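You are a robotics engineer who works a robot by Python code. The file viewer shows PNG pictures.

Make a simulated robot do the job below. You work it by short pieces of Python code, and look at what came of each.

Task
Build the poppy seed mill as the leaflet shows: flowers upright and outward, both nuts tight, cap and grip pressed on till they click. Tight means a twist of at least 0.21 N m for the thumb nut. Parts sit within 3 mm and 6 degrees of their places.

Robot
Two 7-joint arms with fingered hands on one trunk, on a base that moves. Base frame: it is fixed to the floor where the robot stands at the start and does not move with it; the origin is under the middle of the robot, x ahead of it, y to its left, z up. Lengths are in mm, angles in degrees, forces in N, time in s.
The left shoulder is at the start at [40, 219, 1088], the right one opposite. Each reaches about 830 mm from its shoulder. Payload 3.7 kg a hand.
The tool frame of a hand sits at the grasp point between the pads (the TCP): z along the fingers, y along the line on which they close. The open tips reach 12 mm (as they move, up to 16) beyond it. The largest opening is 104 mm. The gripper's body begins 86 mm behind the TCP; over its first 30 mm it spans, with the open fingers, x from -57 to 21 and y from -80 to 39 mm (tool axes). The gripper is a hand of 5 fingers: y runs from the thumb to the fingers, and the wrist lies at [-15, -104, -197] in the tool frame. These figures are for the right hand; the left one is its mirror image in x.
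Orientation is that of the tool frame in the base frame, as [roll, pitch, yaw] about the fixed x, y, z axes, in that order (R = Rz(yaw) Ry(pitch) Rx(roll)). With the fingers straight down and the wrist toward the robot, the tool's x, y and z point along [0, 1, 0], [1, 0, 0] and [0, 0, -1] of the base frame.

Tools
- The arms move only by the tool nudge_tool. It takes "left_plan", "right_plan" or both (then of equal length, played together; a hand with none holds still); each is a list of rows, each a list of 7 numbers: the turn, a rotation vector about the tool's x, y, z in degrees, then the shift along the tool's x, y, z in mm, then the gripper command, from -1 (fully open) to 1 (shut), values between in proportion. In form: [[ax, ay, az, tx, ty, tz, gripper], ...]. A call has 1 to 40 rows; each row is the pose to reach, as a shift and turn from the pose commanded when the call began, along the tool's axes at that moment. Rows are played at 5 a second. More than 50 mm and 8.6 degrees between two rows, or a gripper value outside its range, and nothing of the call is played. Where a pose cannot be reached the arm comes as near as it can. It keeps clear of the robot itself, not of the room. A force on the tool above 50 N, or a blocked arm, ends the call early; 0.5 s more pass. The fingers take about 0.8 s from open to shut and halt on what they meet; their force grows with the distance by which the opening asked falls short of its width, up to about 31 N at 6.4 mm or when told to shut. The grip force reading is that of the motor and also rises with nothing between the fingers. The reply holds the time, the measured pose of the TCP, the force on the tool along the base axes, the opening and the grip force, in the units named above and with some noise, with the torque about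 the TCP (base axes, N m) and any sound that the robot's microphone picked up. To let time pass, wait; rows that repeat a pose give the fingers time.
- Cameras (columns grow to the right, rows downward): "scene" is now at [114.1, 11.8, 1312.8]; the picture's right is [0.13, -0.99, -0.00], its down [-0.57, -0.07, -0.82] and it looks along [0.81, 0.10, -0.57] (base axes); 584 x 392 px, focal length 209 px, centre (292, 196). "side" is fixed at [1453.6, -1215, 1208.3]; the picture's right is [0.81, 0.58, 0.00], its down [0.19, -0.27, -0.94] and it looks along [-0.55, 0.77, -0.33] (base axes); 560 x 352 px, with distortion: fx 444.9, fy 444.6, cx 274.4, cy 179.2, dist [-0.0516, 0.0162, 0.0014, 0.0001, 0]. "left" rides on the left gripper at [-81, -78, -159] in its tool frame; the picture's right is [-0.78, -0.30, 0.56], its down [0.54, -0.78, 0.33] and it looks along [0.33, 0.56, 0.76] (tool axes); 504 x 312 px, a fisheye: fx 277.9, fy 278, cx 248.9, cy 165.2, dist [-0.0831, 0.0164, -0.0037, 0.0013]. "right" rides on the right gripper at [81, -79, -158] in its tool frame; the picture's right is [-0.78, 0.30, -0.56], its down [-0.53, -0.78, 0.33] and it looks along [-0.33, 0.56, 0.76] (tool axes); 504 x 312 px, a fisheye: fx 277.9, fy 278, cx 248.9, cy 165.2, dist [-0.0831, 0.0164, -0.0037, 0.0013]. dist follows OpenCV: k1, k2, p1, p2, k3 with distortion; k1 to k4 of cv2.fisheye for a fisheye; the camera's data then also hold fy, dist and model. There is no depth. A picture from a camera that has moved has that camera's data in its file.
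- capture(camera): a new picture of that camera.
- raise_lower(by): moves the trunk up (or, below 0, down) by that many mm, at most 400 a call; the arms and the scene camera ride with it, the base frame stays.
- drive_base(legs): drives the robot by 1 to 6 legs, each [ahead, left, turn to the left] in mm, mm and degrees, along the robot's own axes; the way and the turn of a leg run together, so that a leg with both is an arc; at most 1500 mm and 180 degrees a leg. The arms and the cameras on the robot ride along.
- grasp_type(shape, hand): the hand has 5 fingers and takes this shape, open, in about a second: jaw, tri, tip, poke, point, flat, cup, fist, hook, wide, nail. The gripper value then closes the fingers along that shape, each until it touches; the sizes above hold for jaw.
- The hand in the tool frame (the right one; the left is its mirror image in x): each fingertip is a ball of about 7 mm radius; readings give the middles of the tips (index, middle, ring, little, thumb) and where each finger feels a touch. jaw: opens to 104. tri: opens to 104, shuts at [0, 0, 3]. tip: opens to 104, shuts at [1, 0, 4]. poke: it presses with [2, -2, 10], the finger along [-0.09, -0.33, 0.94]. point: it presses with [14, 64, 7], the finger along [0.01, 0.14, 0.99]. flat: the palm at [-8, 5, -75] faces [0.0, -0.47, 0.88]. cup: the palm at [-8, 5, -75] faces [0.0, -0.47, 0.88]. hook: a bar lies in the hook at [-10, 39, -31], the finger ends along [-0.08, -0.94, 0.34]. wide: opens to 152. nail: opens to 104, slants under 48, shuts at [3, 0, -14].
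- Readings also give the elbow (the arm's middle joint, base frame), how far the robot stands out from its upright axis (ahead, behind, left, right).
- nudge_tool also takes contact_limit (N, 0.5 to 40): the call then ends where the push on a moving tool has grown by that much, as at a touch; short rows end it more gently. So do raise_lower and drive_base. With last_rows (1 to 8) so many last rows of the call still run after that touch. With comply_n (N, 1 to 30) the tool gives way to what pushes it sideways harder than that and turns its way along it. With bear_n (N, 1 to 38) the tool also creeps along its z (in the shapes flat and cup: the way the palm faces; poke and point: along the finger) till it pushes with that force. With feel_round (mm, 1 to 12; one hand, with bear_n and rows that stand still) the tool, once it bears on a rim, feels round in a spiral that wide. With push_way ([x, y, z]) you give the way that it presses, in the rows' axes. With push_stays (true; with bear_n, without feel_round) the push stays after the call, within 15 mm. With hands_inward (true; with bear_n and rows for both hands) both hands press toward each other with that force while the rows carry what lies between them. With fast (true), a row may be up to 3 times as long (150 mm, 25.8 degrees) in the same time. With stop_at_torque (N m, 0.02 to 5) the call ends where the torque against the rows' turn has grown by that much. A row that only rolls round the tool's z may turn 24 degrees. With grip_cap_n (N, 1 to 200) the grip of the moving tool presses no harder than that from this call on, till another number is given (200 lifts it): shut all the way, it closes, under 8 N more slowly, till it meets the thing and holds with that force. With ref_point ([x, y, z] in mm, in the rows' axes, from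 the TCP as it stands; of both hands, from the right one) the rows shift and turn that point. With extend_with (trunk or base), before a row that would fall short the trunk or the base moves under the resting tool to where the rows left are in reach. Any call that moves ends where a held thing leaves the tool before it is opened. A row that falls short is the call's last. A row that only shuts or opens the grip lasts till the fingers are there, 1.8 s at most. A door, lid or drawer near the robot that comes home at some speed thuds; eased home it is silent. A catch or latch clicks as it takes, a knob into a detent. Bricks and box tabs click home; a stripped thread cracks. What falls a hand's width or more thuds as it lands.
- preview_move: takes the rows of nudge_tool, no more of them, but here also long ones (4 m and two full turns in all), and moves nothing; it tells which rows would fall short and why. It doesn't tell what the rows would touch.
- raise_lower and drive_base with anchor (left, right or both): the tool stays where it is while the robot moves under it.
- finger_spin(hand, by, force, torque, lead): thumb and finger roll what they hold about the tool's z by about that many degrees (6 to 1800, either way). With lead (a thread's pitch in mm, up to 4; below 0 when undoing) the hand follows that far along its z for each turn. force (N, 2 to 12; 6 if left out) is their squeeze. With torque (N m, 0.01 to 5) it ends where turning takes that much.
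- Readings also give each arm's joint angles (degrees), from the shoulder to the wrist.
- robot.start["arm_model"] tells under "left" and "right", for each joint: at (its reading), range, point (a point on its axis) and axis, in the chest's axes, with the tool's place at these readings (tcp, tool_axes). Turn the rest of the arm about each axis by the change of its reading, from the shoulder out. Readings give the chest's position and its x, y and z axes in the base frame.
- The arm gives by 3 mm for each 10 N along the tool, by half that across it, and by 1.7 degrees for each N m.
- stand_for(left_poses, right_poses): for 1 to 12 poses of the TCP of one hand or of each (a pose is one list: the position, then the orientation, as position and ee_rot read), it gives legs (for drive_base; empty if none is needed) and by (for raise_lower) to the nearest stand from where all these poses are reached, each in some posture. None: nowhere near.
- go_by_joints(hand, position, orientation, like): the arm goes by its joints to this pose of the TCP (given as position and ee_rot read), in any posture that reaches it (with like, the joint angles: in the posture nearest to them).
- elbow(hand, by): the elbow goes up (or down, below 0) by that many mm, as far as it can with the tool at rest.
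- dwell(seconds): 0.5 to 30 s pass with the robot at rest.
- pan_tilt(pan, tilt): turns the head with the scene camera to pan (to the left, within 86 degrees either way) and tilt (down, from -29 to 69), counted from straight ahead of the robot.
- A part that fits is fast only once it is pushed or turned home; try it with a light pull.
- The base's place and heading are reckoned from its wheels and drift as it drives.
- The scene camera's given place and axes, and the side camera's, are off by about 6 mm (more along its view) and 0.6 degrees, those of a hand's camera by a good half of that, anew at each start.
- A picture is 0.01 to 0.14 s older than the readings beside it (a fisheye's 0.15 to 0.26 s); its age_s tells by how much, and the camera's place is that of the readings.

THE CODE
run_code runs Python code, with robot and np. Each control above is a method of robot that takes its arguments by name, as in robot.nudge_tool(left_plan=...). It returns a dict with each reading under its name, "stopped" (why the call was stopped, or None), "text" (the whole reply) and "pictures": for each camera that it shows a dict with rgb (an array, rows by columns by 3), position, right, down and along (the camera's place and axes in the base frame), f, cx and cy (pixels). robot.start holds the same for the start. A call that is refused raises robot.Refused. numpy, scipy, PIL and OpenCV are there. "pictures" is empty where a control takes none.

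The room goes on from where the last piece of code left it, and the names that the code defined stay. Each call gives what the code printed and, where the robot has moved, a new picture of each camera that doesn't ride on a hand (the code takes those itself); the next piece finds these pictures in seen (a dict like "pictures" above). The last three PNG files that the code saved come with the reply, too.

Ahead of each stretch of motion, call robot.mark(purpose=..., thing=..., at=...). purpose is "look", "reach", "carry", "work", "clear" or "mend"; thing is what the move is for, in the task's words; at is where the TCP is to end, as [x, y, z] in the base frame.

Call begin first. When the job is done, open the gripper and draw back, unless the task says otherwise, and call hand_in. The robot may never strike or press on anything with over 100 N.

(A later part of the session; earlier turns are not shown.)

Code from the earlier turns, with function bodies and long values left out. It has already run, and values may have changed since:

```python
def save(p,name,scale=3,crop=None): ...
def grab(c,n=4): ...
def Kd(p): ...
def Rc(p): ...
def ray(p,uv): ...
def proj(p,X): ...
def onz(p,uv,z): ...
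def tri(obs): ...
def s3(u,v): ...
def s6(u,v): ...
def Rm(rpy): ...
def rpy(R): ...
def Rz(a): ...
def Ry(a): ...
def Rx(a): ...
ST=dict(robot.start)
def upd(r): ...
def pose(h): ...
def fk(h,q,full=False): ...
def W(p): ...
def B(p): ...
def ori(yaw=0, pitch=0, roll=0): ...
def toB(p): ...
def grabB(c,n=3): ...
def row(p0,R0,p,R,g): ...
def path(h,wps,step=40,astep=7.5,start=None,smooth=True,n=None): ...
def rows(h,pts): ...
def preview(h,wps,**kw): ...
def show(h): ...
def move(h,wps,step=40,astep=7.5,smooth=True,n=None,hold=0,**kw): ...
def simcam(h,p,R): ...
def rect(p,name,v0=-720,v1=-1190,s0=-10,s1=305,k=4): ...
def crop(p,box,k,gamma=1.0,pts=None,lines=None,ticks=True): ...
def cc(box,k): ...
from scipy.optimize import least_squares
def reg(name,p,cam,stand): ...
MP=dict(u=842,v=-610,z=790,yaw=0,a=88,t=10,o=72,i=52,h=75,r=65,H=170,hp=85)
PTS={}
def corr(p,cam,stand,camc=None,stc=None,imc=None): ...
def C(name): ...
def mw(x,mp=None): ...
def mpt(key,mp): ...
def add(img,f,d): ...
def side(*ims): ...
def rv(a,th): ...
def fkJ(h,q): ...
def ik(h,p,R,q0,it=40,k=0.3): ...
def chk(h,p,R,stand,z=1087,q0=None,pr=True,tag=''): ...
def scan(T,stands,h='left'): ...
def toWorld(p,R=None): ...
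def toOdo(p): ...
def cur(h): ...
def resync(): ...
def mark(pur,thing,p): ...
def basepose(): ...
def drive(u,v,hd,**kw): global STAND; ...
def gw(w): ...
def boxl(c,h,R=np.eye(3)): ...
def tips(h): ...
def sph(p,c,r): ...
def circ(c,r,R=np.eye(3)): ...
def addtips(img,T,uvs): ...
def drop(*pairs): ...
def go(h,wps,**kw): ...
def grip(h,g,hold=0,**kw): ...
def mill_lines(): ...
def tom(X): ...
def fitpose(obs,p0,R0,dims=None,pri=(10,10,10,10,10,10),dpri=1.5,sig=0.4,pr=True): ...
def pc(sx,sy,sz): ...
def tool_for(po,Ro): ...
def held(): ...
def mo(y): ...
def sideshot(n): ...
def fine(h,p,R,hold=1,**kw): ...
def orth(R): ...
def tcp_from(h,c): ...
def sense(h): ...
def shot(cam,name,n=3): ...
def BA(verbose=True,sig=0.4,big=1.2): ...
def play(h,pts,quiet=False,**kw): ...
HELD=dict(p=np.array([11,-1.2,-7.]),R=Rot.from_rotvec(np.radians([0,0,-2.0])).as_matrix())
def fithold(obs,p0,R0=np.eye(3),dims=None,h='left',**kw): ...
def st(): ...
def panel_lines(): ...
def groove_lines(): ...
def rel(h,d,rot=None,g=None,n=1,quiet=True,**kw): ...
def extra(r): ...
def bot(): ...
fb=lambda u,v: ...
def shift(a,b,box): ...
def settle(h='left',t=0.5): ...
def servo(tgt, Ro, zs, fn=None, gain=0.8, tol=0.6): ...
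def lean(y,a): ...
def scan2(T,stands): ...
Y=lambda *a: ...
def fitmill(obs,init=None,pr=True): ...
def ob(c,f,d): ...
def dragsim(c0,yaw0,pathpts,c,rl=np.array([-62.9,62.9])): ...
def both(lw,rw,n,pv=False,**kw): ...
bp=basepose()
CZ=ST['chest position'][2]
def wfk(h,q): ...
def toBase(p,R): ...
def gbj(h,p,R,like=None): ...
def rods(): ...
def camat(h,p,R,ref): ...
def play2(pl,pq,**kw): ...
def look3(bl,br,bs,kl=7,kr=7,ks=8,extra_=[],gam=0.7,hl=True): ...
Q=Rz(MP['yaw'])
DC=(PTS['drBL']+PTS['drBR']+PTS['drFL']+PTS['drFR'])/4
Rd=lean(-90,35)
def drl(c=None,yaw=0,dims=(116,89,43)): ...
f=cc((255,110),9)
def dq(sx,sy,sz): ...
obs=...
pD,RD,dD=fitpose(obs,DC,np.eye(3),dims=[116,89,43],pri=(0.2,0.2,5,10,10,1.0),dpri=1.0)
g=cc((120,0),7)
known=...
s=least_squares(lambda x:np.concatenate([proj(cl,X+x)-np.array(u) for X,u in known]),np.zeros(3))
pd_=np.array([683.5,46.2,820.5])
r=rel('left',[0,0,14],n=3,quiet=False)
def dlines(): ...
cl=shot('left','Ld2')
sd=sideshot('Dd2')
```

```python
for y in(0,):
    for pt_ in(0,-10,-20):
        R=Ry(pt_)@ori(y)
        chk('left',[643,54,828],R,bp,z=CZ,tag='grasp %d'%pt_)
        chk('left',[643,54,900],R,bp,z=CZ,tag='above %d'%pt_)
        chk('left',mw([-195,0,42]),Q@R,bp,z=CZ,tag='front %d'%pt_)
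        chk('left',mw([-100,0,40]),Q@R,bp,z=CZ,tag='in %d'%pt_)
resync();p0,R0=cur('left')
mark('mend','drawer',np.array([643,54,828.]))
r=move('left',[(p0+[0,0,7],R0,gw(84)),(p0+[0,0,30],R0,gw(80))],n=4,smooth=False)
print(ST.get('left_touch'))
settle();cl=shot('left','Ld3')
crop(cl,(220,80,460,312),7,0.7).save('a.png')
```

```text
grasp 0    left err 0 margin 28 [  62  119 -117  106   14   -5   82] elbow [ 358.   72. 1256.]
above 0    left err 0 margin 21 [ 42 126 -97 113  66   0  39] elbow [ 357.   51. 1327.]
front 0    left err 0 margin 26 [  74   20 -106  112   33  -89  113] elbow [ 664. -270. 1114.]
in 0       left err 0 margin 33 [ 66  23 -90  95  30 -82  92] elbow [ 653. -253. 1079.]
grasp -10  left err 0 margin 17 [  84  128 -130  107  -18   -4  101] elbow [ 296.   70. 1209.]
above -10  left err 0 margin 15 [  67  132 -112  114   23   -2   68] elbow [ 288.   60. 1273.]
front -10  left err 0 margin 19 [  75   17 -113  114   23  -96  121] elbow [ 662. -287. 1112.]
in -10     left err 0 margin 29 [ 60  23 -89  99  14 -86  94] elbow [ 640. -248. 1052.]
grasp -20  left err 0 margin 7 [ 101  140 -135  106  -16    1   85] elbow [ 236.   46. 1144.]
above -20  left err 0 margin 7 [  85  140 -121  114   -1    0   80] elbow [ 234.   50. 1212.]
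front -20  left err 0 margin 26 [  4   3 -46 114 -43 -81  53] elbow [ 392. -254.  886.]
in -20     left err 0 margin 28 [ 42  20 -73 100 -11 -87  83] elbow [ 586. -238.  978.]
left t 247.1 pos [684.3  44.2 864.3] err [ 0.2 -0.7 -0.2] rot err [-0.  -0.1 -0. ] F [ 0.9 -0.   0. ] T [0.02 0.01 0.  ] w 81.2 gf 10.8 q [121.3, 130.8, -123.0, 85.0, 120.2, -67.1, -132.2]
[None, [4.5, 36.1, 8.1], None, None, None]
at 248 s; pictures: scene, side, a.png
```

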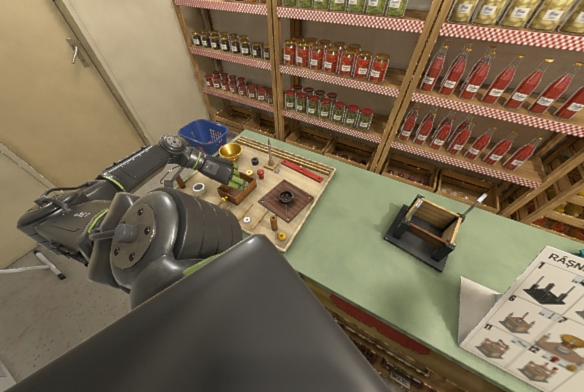

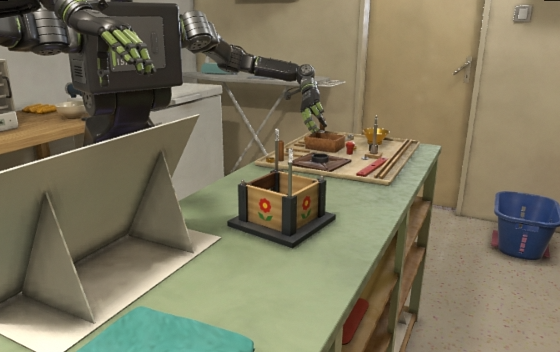

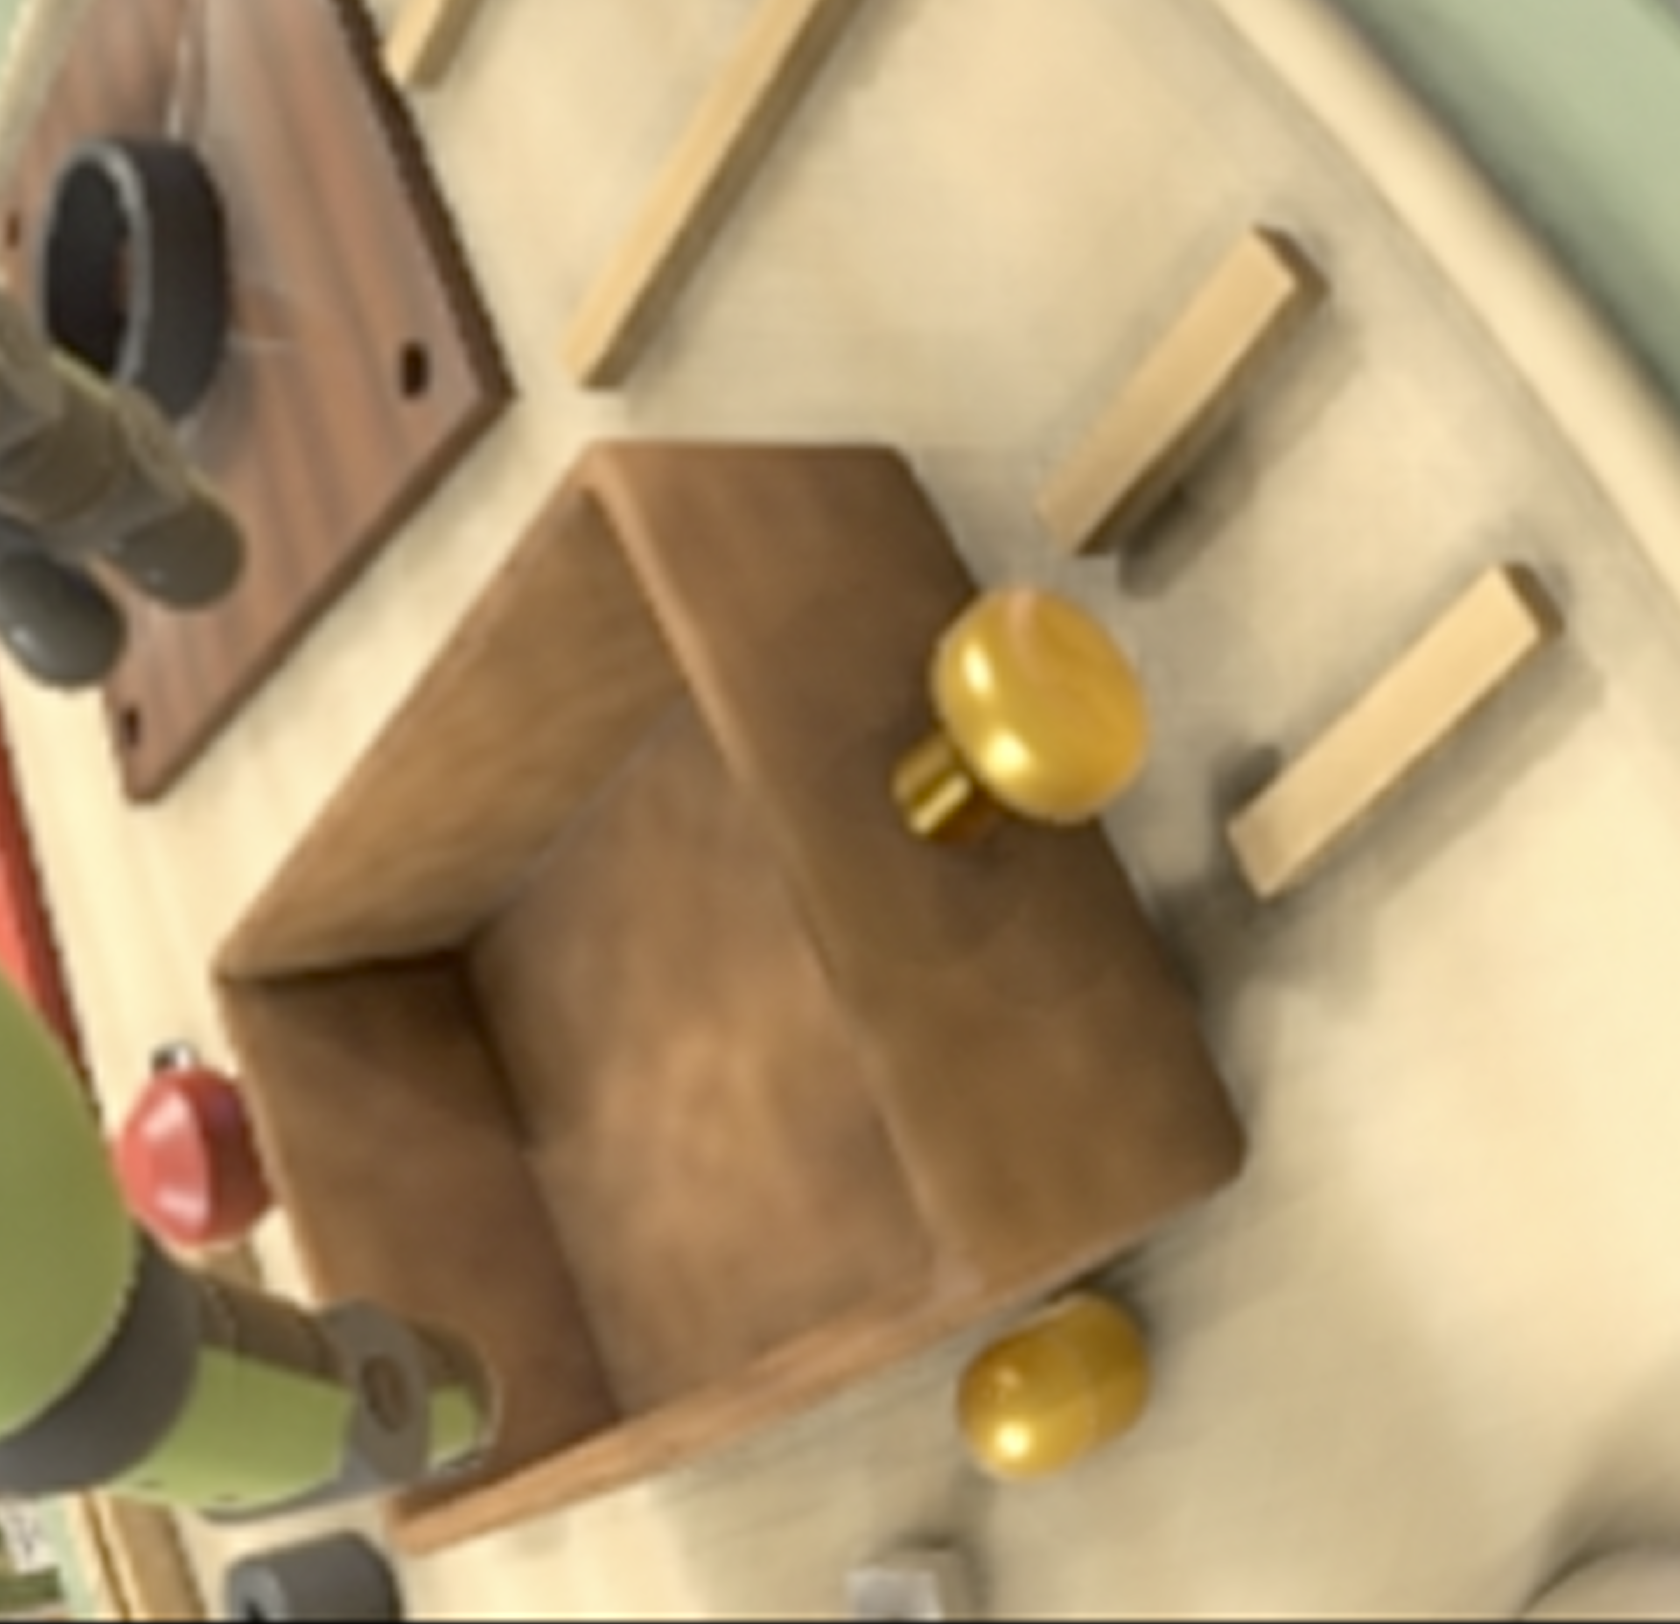

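```python
f=cc((220,80),7)
obs=[(cl,dq(-1,-1,0),f(588,443)),(cl,dq(-1,-1,1),f(899,445)),(cl,dq(-1,1,0),f(986,1290)),(cl,dq(-1,1,1),f(1251,1158)),(cl,dq(1,-1,0),f(209,975)),(cl,dq(1,1,0),f(408,1557))]
pD,RD,dD2=fitpose(obs,pD,np.eye(3),dims=dD,pri=(0.2,0.2,5,10,10,1.0),dpri=0.3)
yD=np.degrees(np.arctan2(RD[1,0],RD[0,0]));print(pD,yD)
cl0=C('Ld0');f0=cc((255,110),9)
print('knob',tri([(cl0,f0(1127,447)),(cl,f(1040,705)),(C('Ld1'),cc((170,60),6)(838,630))]))
print('wall',tom(np.zeros(3)) is None,RD.T@(onz(cl,f(588,492),pD[2])-pD),RD.T@(onz(cl,f(930,1275),pD[2])-pD))
wall=pD+RD@[-dD[0]/2+2,0,0];Rw=ori(yD);print(wall)
resync();p0,R0=cur('left')
wps=[([668,50,885],lean(-50,18),gw(50)),(wall+[0,0,40],Rw,gw(24))]
preview('left',wps+[(wall+[0,0,-1],Rw),(wall+[0,0,75],Rw),([660,-200,925],mo(5)),(mw([-200,0,75]),mo(0)),(mw([-195,0,42]),mo(0)),(mw([-100,0,42]),mo(0))]);
crop(cl,(220,80,460,312),5,0.7,lines=boxl(pD-RD@[0,0,dD[2]/2],dD/2,RD)).save('a.png')
```

```text
fit [-0.2  0.  -2.6 -0.6 12.8 -0.6] dims [116.8  89.9  43.6] sd [0.2 0.1 0.1 0.5 0.2 0.4 0.3 0.3 0.3] res [ 0.8  0.  -0.6 -0.  -0.8 -0.2  0.8  0.1  0.1 -0.1 -0.2  0.3]
[700.69953442  59.56181663 831.28994221] -2.64152568476961
knob (array([614.7,  59.5, 824.6]), [array([7.6, 6.3]), array([ -6.6, -13.3]), array([-2.8,  7.3])])
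wall False [-54.25885017 -42.08641117  -0.21098818] [-53.45887594  41.68272416   0.14846495]
[644.35157807  62.16148666 831.32177712]
41 rows: left hand would fall short: row 27, 28, 29, 30, 31, 32, 33, 34, 35, 36 (row 27: joint 4 at its end (1 is at the shoulder); short by 35.0 mm and 0.0 degrees; another posture of the arm reaches the last pose; with extend_with the robot looks for a place from which the rows are in reach)
left fingertips at the last pose, as now bent (base frame): [[823.0, -453.0, 833.0], [823.0, -435.0, 833.0], [770.0, -419.0, 892.0], [769.0, -408.0, 899.0], [728.0, -443.0, 834.0]]
at 250 s; pictures: scene, side, a.png
```

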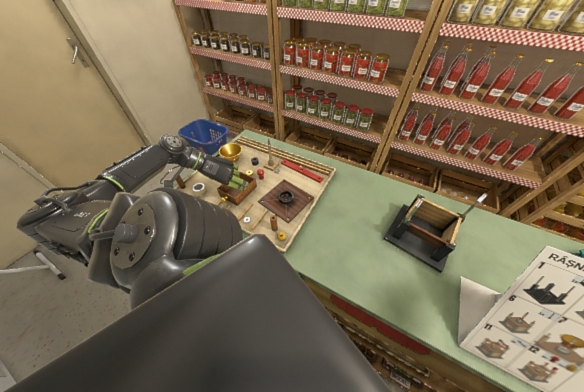

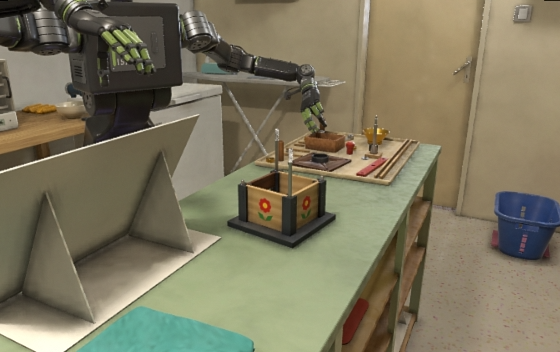

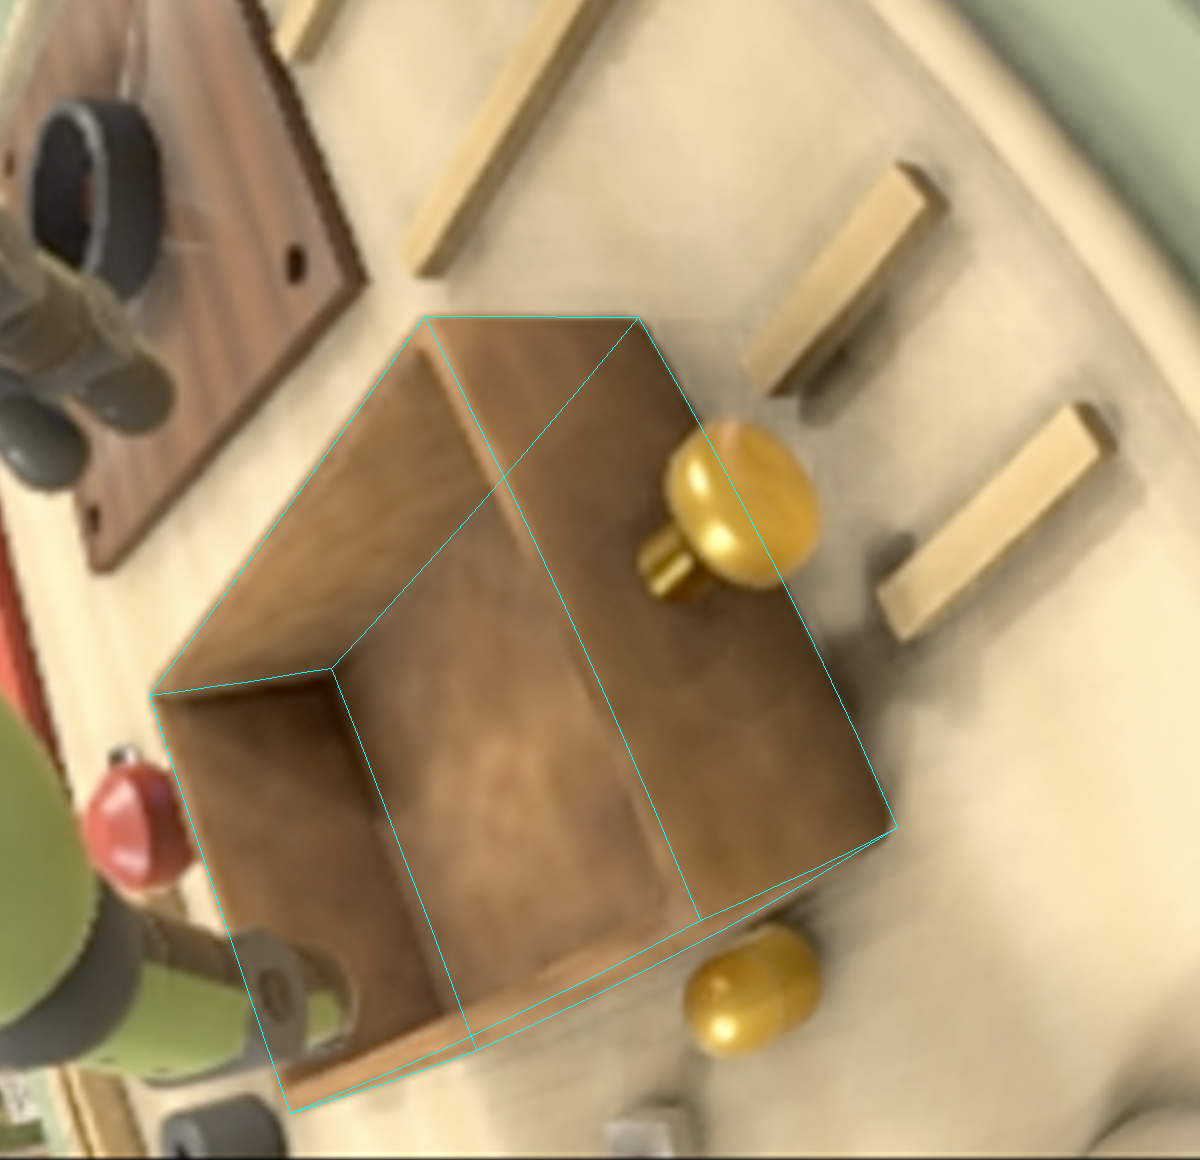

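```python
pgd=pD+RD@[-dD[0]/2+2+2.5,-9,0];pgd[2]=827.5
wps=[([668,50,880],lean(-50,18),gw(50)),(pgd+[0,0,35],Rw,gw(24))]
carry=[([735,-80,905],mo(0)),([735,-250,890],mo(-5)),([690,-380,865],mo(-3)),(mw([-205,70,52]),mo(0)),(mw([-200,-9,46]),mo(0))]
preview('left',wps+[(pgd,Rw),(pgd+[0,0,75],Rw)]+carry+[(mw([-100,-9,42]),mo(0))],step=45,astep=8.3);
r=move('left',wps)
settle();cl=shot('left','Ld4')
crop(cl,(170,90,440,312),7,0.7,lines=boxl(pD-RD@[0,0,dD[2]/2],dD/2,RD)).save('a.png');print(ST['left_fingertips'],ST.get('left_touch'))
```

```text
42 rows: every row is in reach
left fingertips at the last pose, as now bent (base frame): [[787.0, -469.0, 835.0], [787.0, -451.0, 835.0], [733.0, -434.0, 894.0], [732.0, -423.0, 901.0], [692.0, -459.0, 836.0]]
left t 255.4 pos [646.7  52.9 862.1] err [ 0.3 -0.1 -0.4] rot err [ 0.1 -0.2 -0.1] F [0.1 0.2 0.2] T [ 0.01 -0.    0.04] w 26.3 gf 4.6 q [69.3, 124.3, -113.3, 108.4, 80.5, -11.0, 10.2]
[[-8.3, 18.6, 4.6], [9.4, 19.2, 4.0], [24.1, -7.6, -55.0], [36.0, -7.4, -60.8], [0.3, -19.7, 2.6]] [None, [4.5, 36.1, 8.1], None, None, None]
at 256 s; pictures: scene, side, a.png
```

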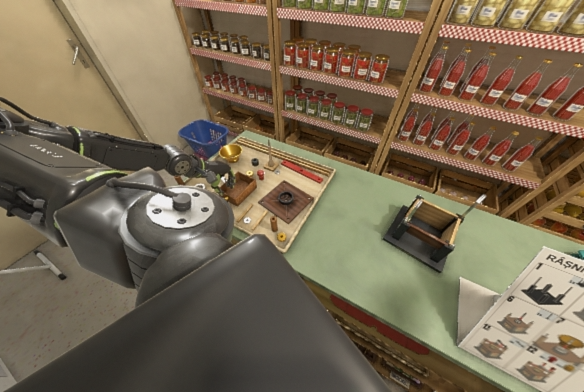

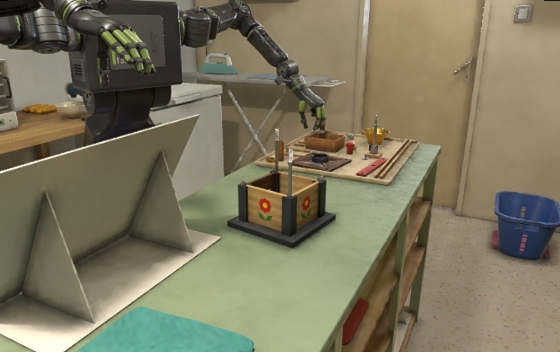

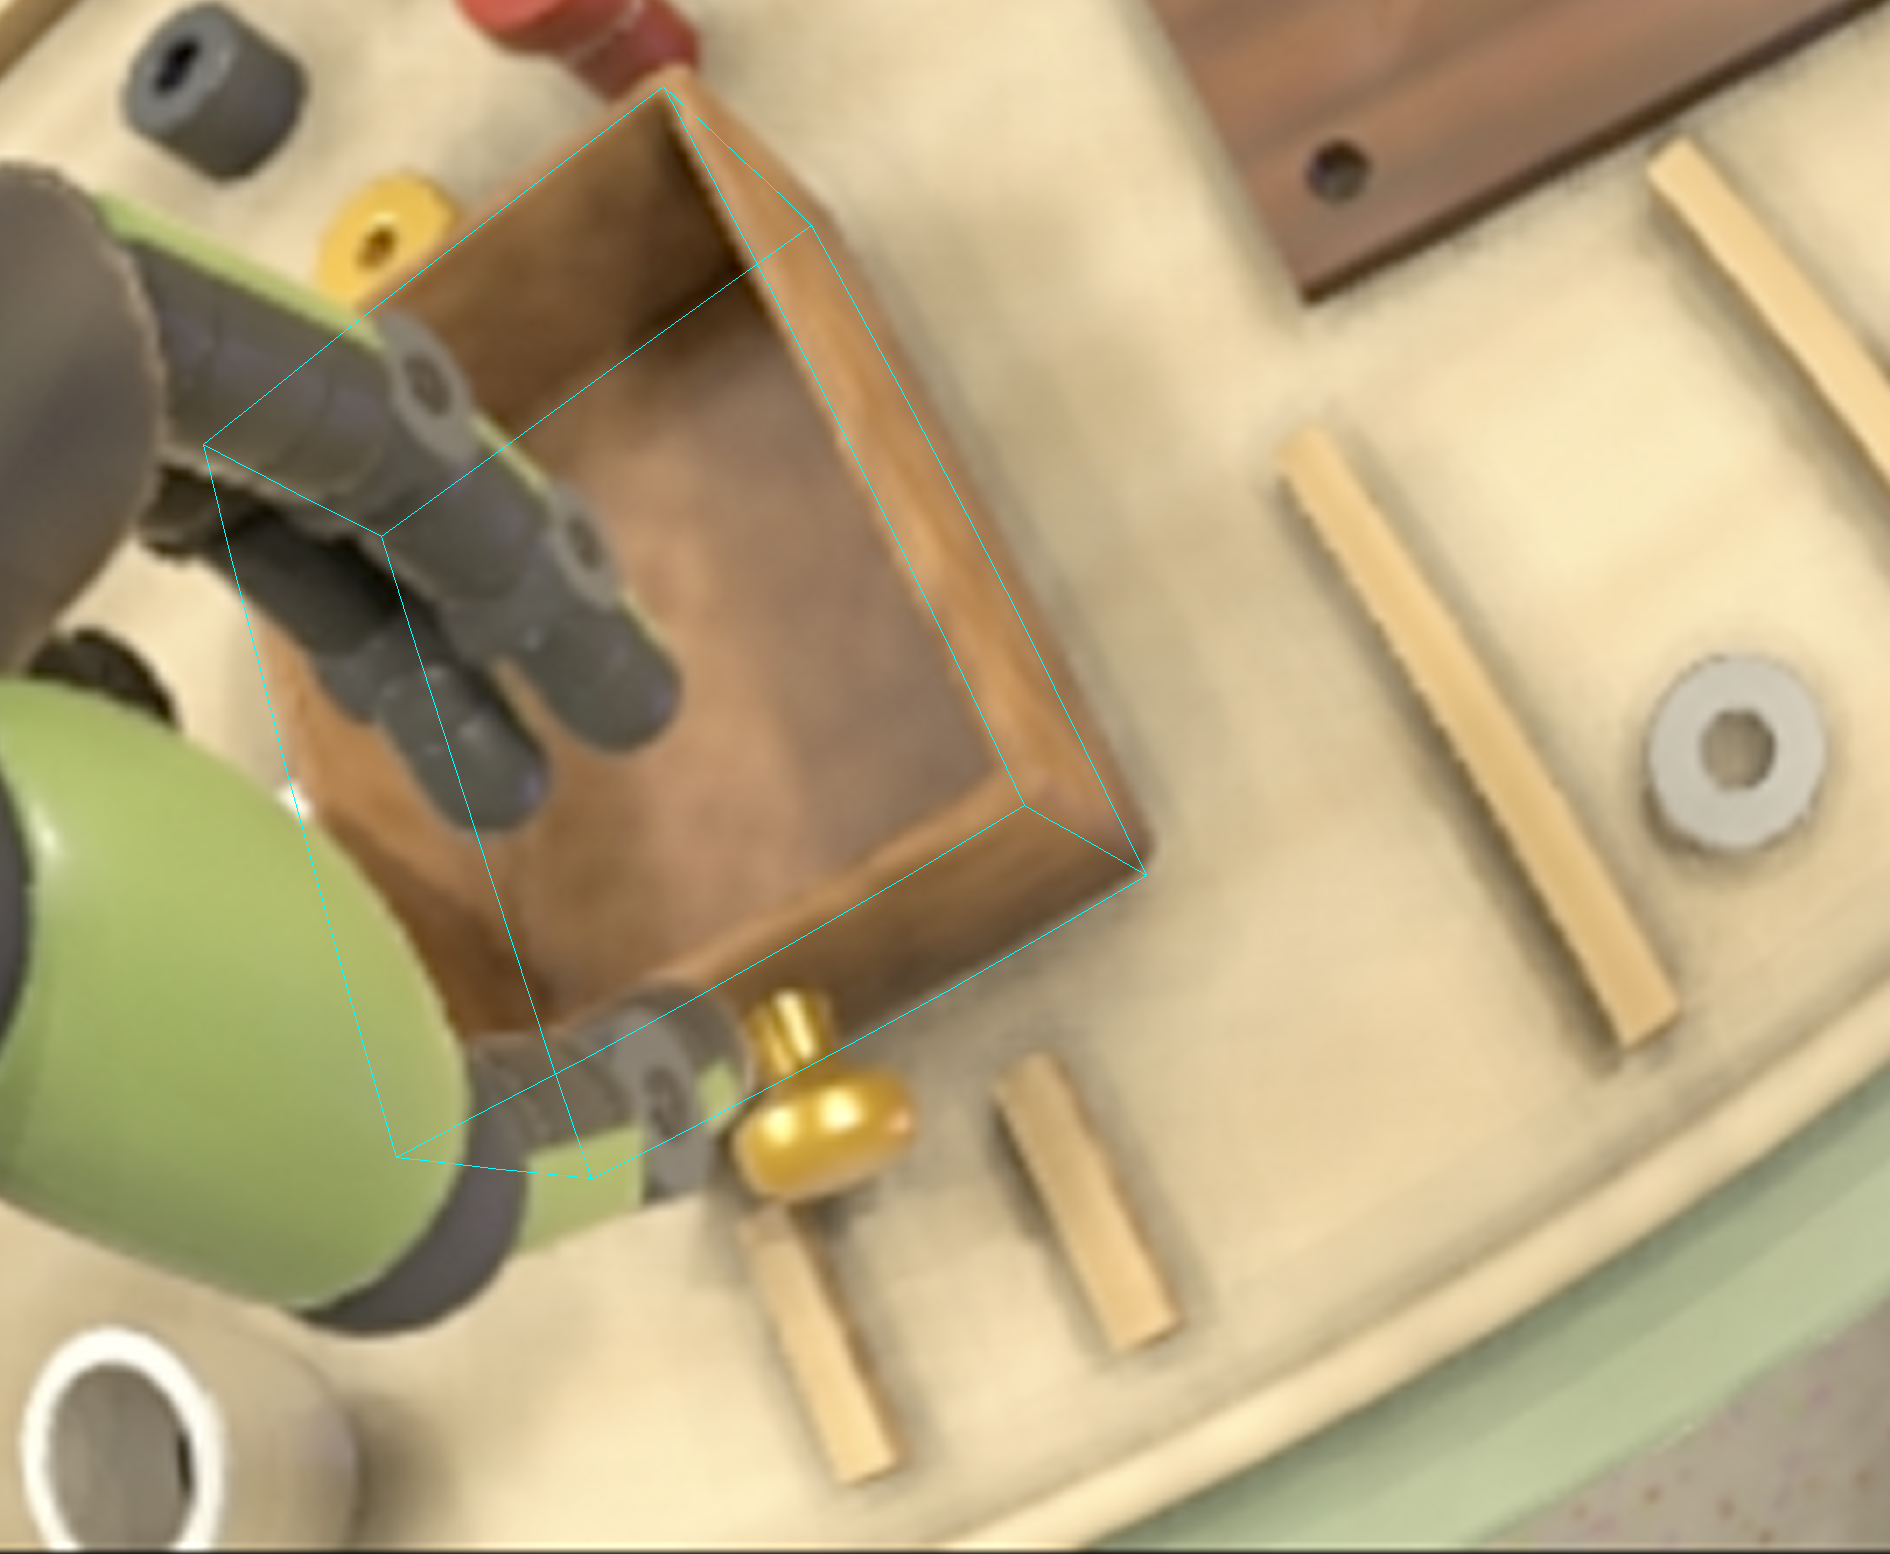

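```python
_upd0=upd
def upd(r):
    for k in('left_touch','right_touch'): ST.pop(k,None)
    return _upd0(r)
f=cc((170,90),7)
obs=[(cl,dq(-1,-1,0),f(1040,786)),(cl,dq(-1,-1,1),f(1157,853)),(cl,dq(1,-1,0),f(675,61)),(cl,dq(1,-1,1),f(828,212))]
pD,RD,dD2=fitpose(obs,pD,RD,dims=dD,pri=(0.2,0.2,1,4,4,0.7),dpri=0.2)
def onplane(c,uv,p0,n):
    v=ray(c,uv);o=np.array(c['position']);return o+v*((np.array(p0)-o)@n)/(v@n)
print(pD,'knob',RD.T@(onplane(cl,f(826,1132),pD,RD[:,1])-pD),RD.T@(onplane(cl,f(785,1015),pD,RD[:,1])-pD))
print('wa1',onz(cl,f(1737,752),790),'nut2',onz(cl,f(378,246),801),'spacer',onz(cl,f(178,65),810),'dkFL',onz(cl,f(1337,172),794),'ring',onz(cl,f(122,1455),815))
yD=np.degrees(np.arctan2(RD[1,0],RD[0,0]));Rw=ori(yD)
pgd=pD+RD@[-dD[0]/2+2+2.0,-9,0];pgd[2]=827.5
resync()
r=move('left',[(pgd,Rw)],step=8,contact_limit=2.5)
print(r['stopped'],ST.get('left_touch'))
settle();cl=shot('left','Ld5')
crop(cl,(170,90,440,312),7,0.7,lines=boxl(pD-RD@[0,0,dD[2]/2],dD/2,RD)).save('a.png')
```

```text
fit [-0.  -0.  -0.4  1.6 -2.9  0.2] dims [116.8  89.9  43.7] sd [0.2 0.2 0.2 0.4 0.2 0.6 0.2 0.2 0.2] res [-0.2 -0.4  0.2  0.5  0.4  0.7 -0.5 -0.7]
[702.13571714  56.61446601 831.51930193] knob [-7.65294201e+01 -8.98639921e-15 -1.80559880e+01] [-6.04160299e+01  1.97028757e-14 -1.90718196e+01]
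wa1 [607.98434227 -54.33437434 790.        ] nut2 [802.12579212  75.31853391 801.        ] spacer [872.60756657  96.72147566 810.        ] dkFL [703.61985633 -56.09275886 794.        ] ring [629.52725778 185.87702885 815.        ]
left t 260.7 pos [646.6  52.1 829.7] err [0. 0. 0.] rot err [0. 0. 0.] F [-0.  -0.8  0.7] T [0.02 0.01 0.03] w 24.7 gf 0.0 q [75.7, 121.5, -121.4, 105.4, 71.7, -9.7, 16.7]
  | stopped in row 5 (left hand): the force on the tool changed by as much as was asked; the commanded pose now lies on the row's line, as far along as the tool got
stopped in row 5 (left hand): the force on the tool changed by as much as was asked; the commanded pose now lies on the row's line, as far along as the tool got None
at 262 s; pictures: scene, side, a.png
```

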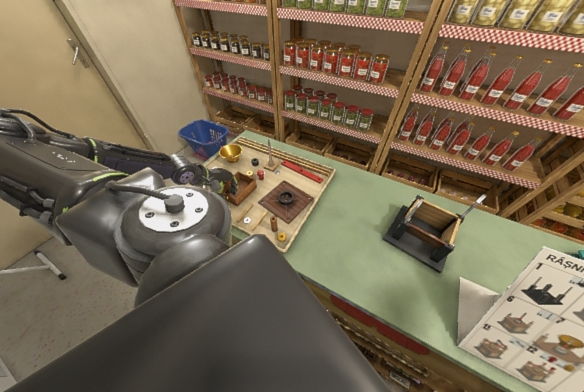

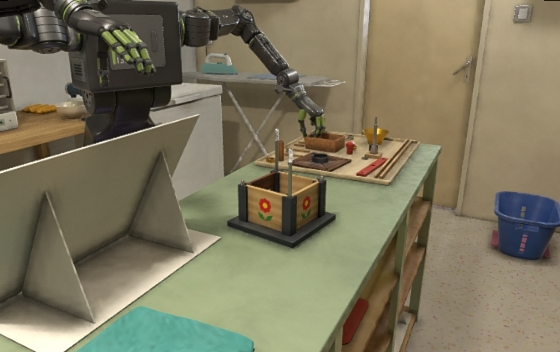

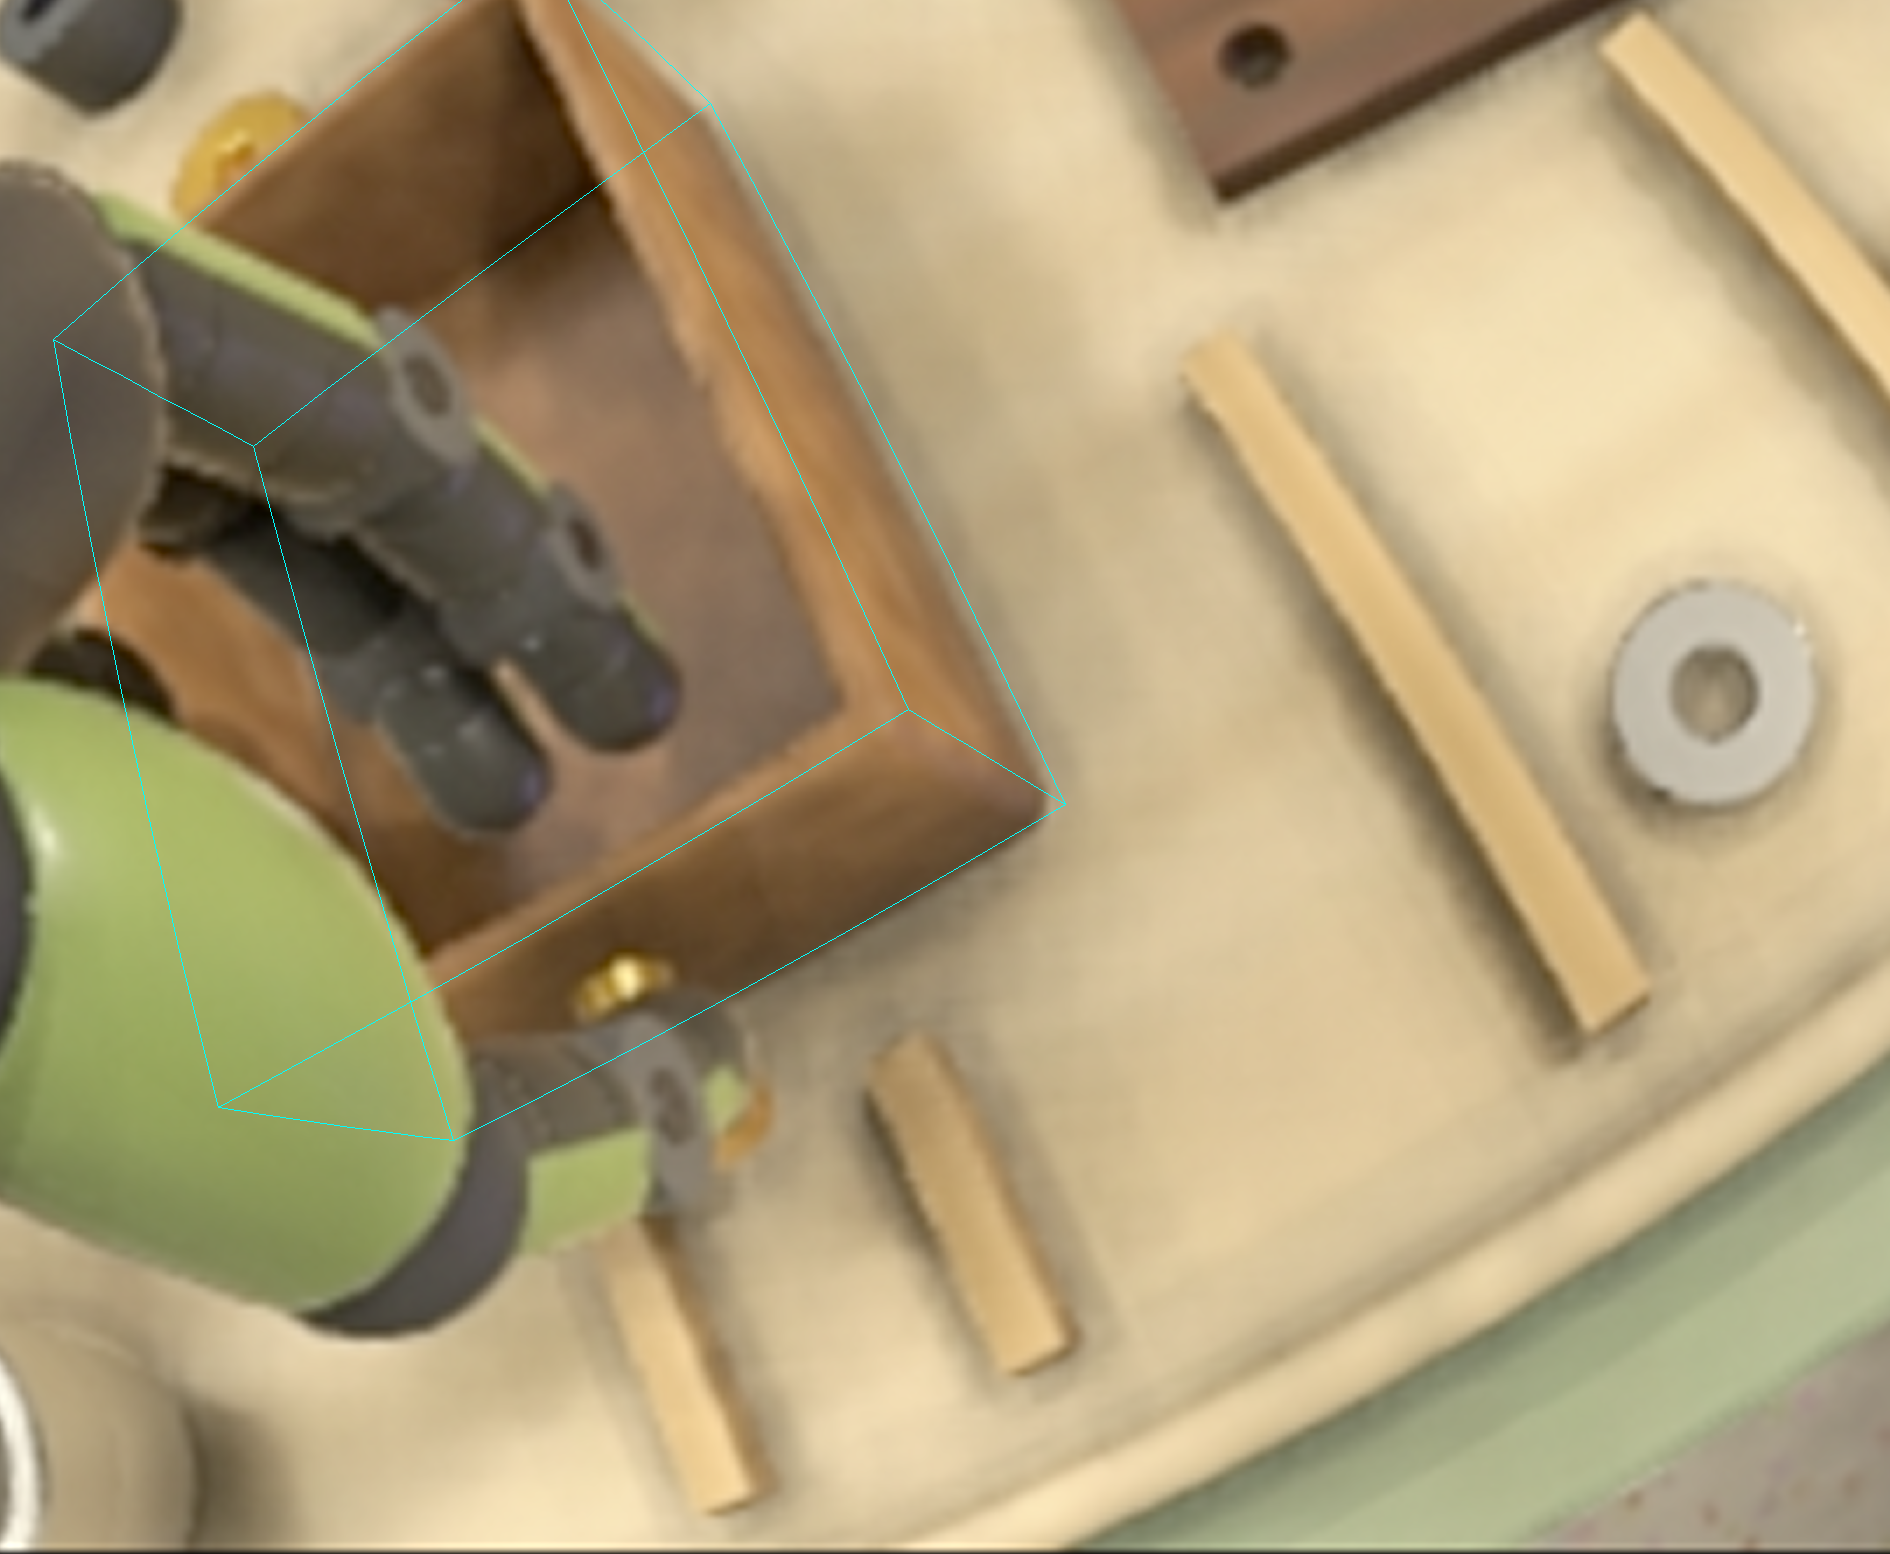

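```python
resync();p0,R0=cur('left')
r=play('left',[(p0+[-0.5,0,0.5],Rw,gw(11)),(p0+[-0.8,0,0],Rw,gw(10)),(p0+[-0.8,0,-3],Rw,gw(9))],quiet=True)
r=grip('left',1.0,hold=1,grip_cap_n=16);print(ST['left_fingertips'],ST.get('left_touch'))
p1,R1=cur('left');HELD.update(p=R1.T@(pD+[0,2,0]-p1),R=R1.T@RD)
mark('carry','drawer',mw([-100,-9,42]))
r=rel('left',[0,0,16],n=3,quiet=False);print(ST['left_fingertips'],ST.get('left_touch'))
settle();print(B(ST['left_mean force']));cl=shot('left','Ld6');sd=sideshot('Dd6')
crop(cl,(150,50,400,312),6,0.7,lines=dlines()).save('a.png')
crop(sd,(295,110,355,165),16,0.7,lines=dlines()).save('b.png')
```

```text
left t 266.1 pos [645.9  50.9 825.6] err [ 0.  -1.2 -1.2] rot err [-0.1 -0.2 -0.2] F [0.7 0.1 0.5] T [-0.04 -0.03  0.  ] w 7.1 gf 15.6 q [76.5, 121.3, -122.5, 105.0, 70.9, -8.8, 16.7]
[[-8.4, 6.8, 3.1], [8.0, 8.4, 1.4], [25.3, -4.0, -64.9], [37.2, -5.8, -69.2], [0.7, -8.3, 0.9]] [[-8.3, 3.2, 3.5], [9.1, 3.0, 1.8], None, None, [-0.1, -2.7, 0.3]]
left t 267.2 pos [645.9  51.1 841.6] err [0.1 0.3 0. ] rot err [ 0.1  0.1 -0. ] F [-0.3  0.2 -0.3] T [-0.01  0.02  0.02] w 7.1 gf 16.2 q [70.9, 122.0, -117.5, 106.6, 75.3, -8.4, 14.4]
[[-8.2, 7.3, 3.2], [8.8, 8.1, 3.1], [25.1, -3.9, -65.0], [37.2, -5.8, -69.2], [0.2, -7.4, 1.1]] [[-7.7, 3.5, 3.1], [8.1, 2.6, 1.9], None, None, [-0.2, -2.1, 1.6]]
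[-0.23332759  0.18099236 -0.42      ]
at 268 s; pictures: scene, side, a.png, b.png
```

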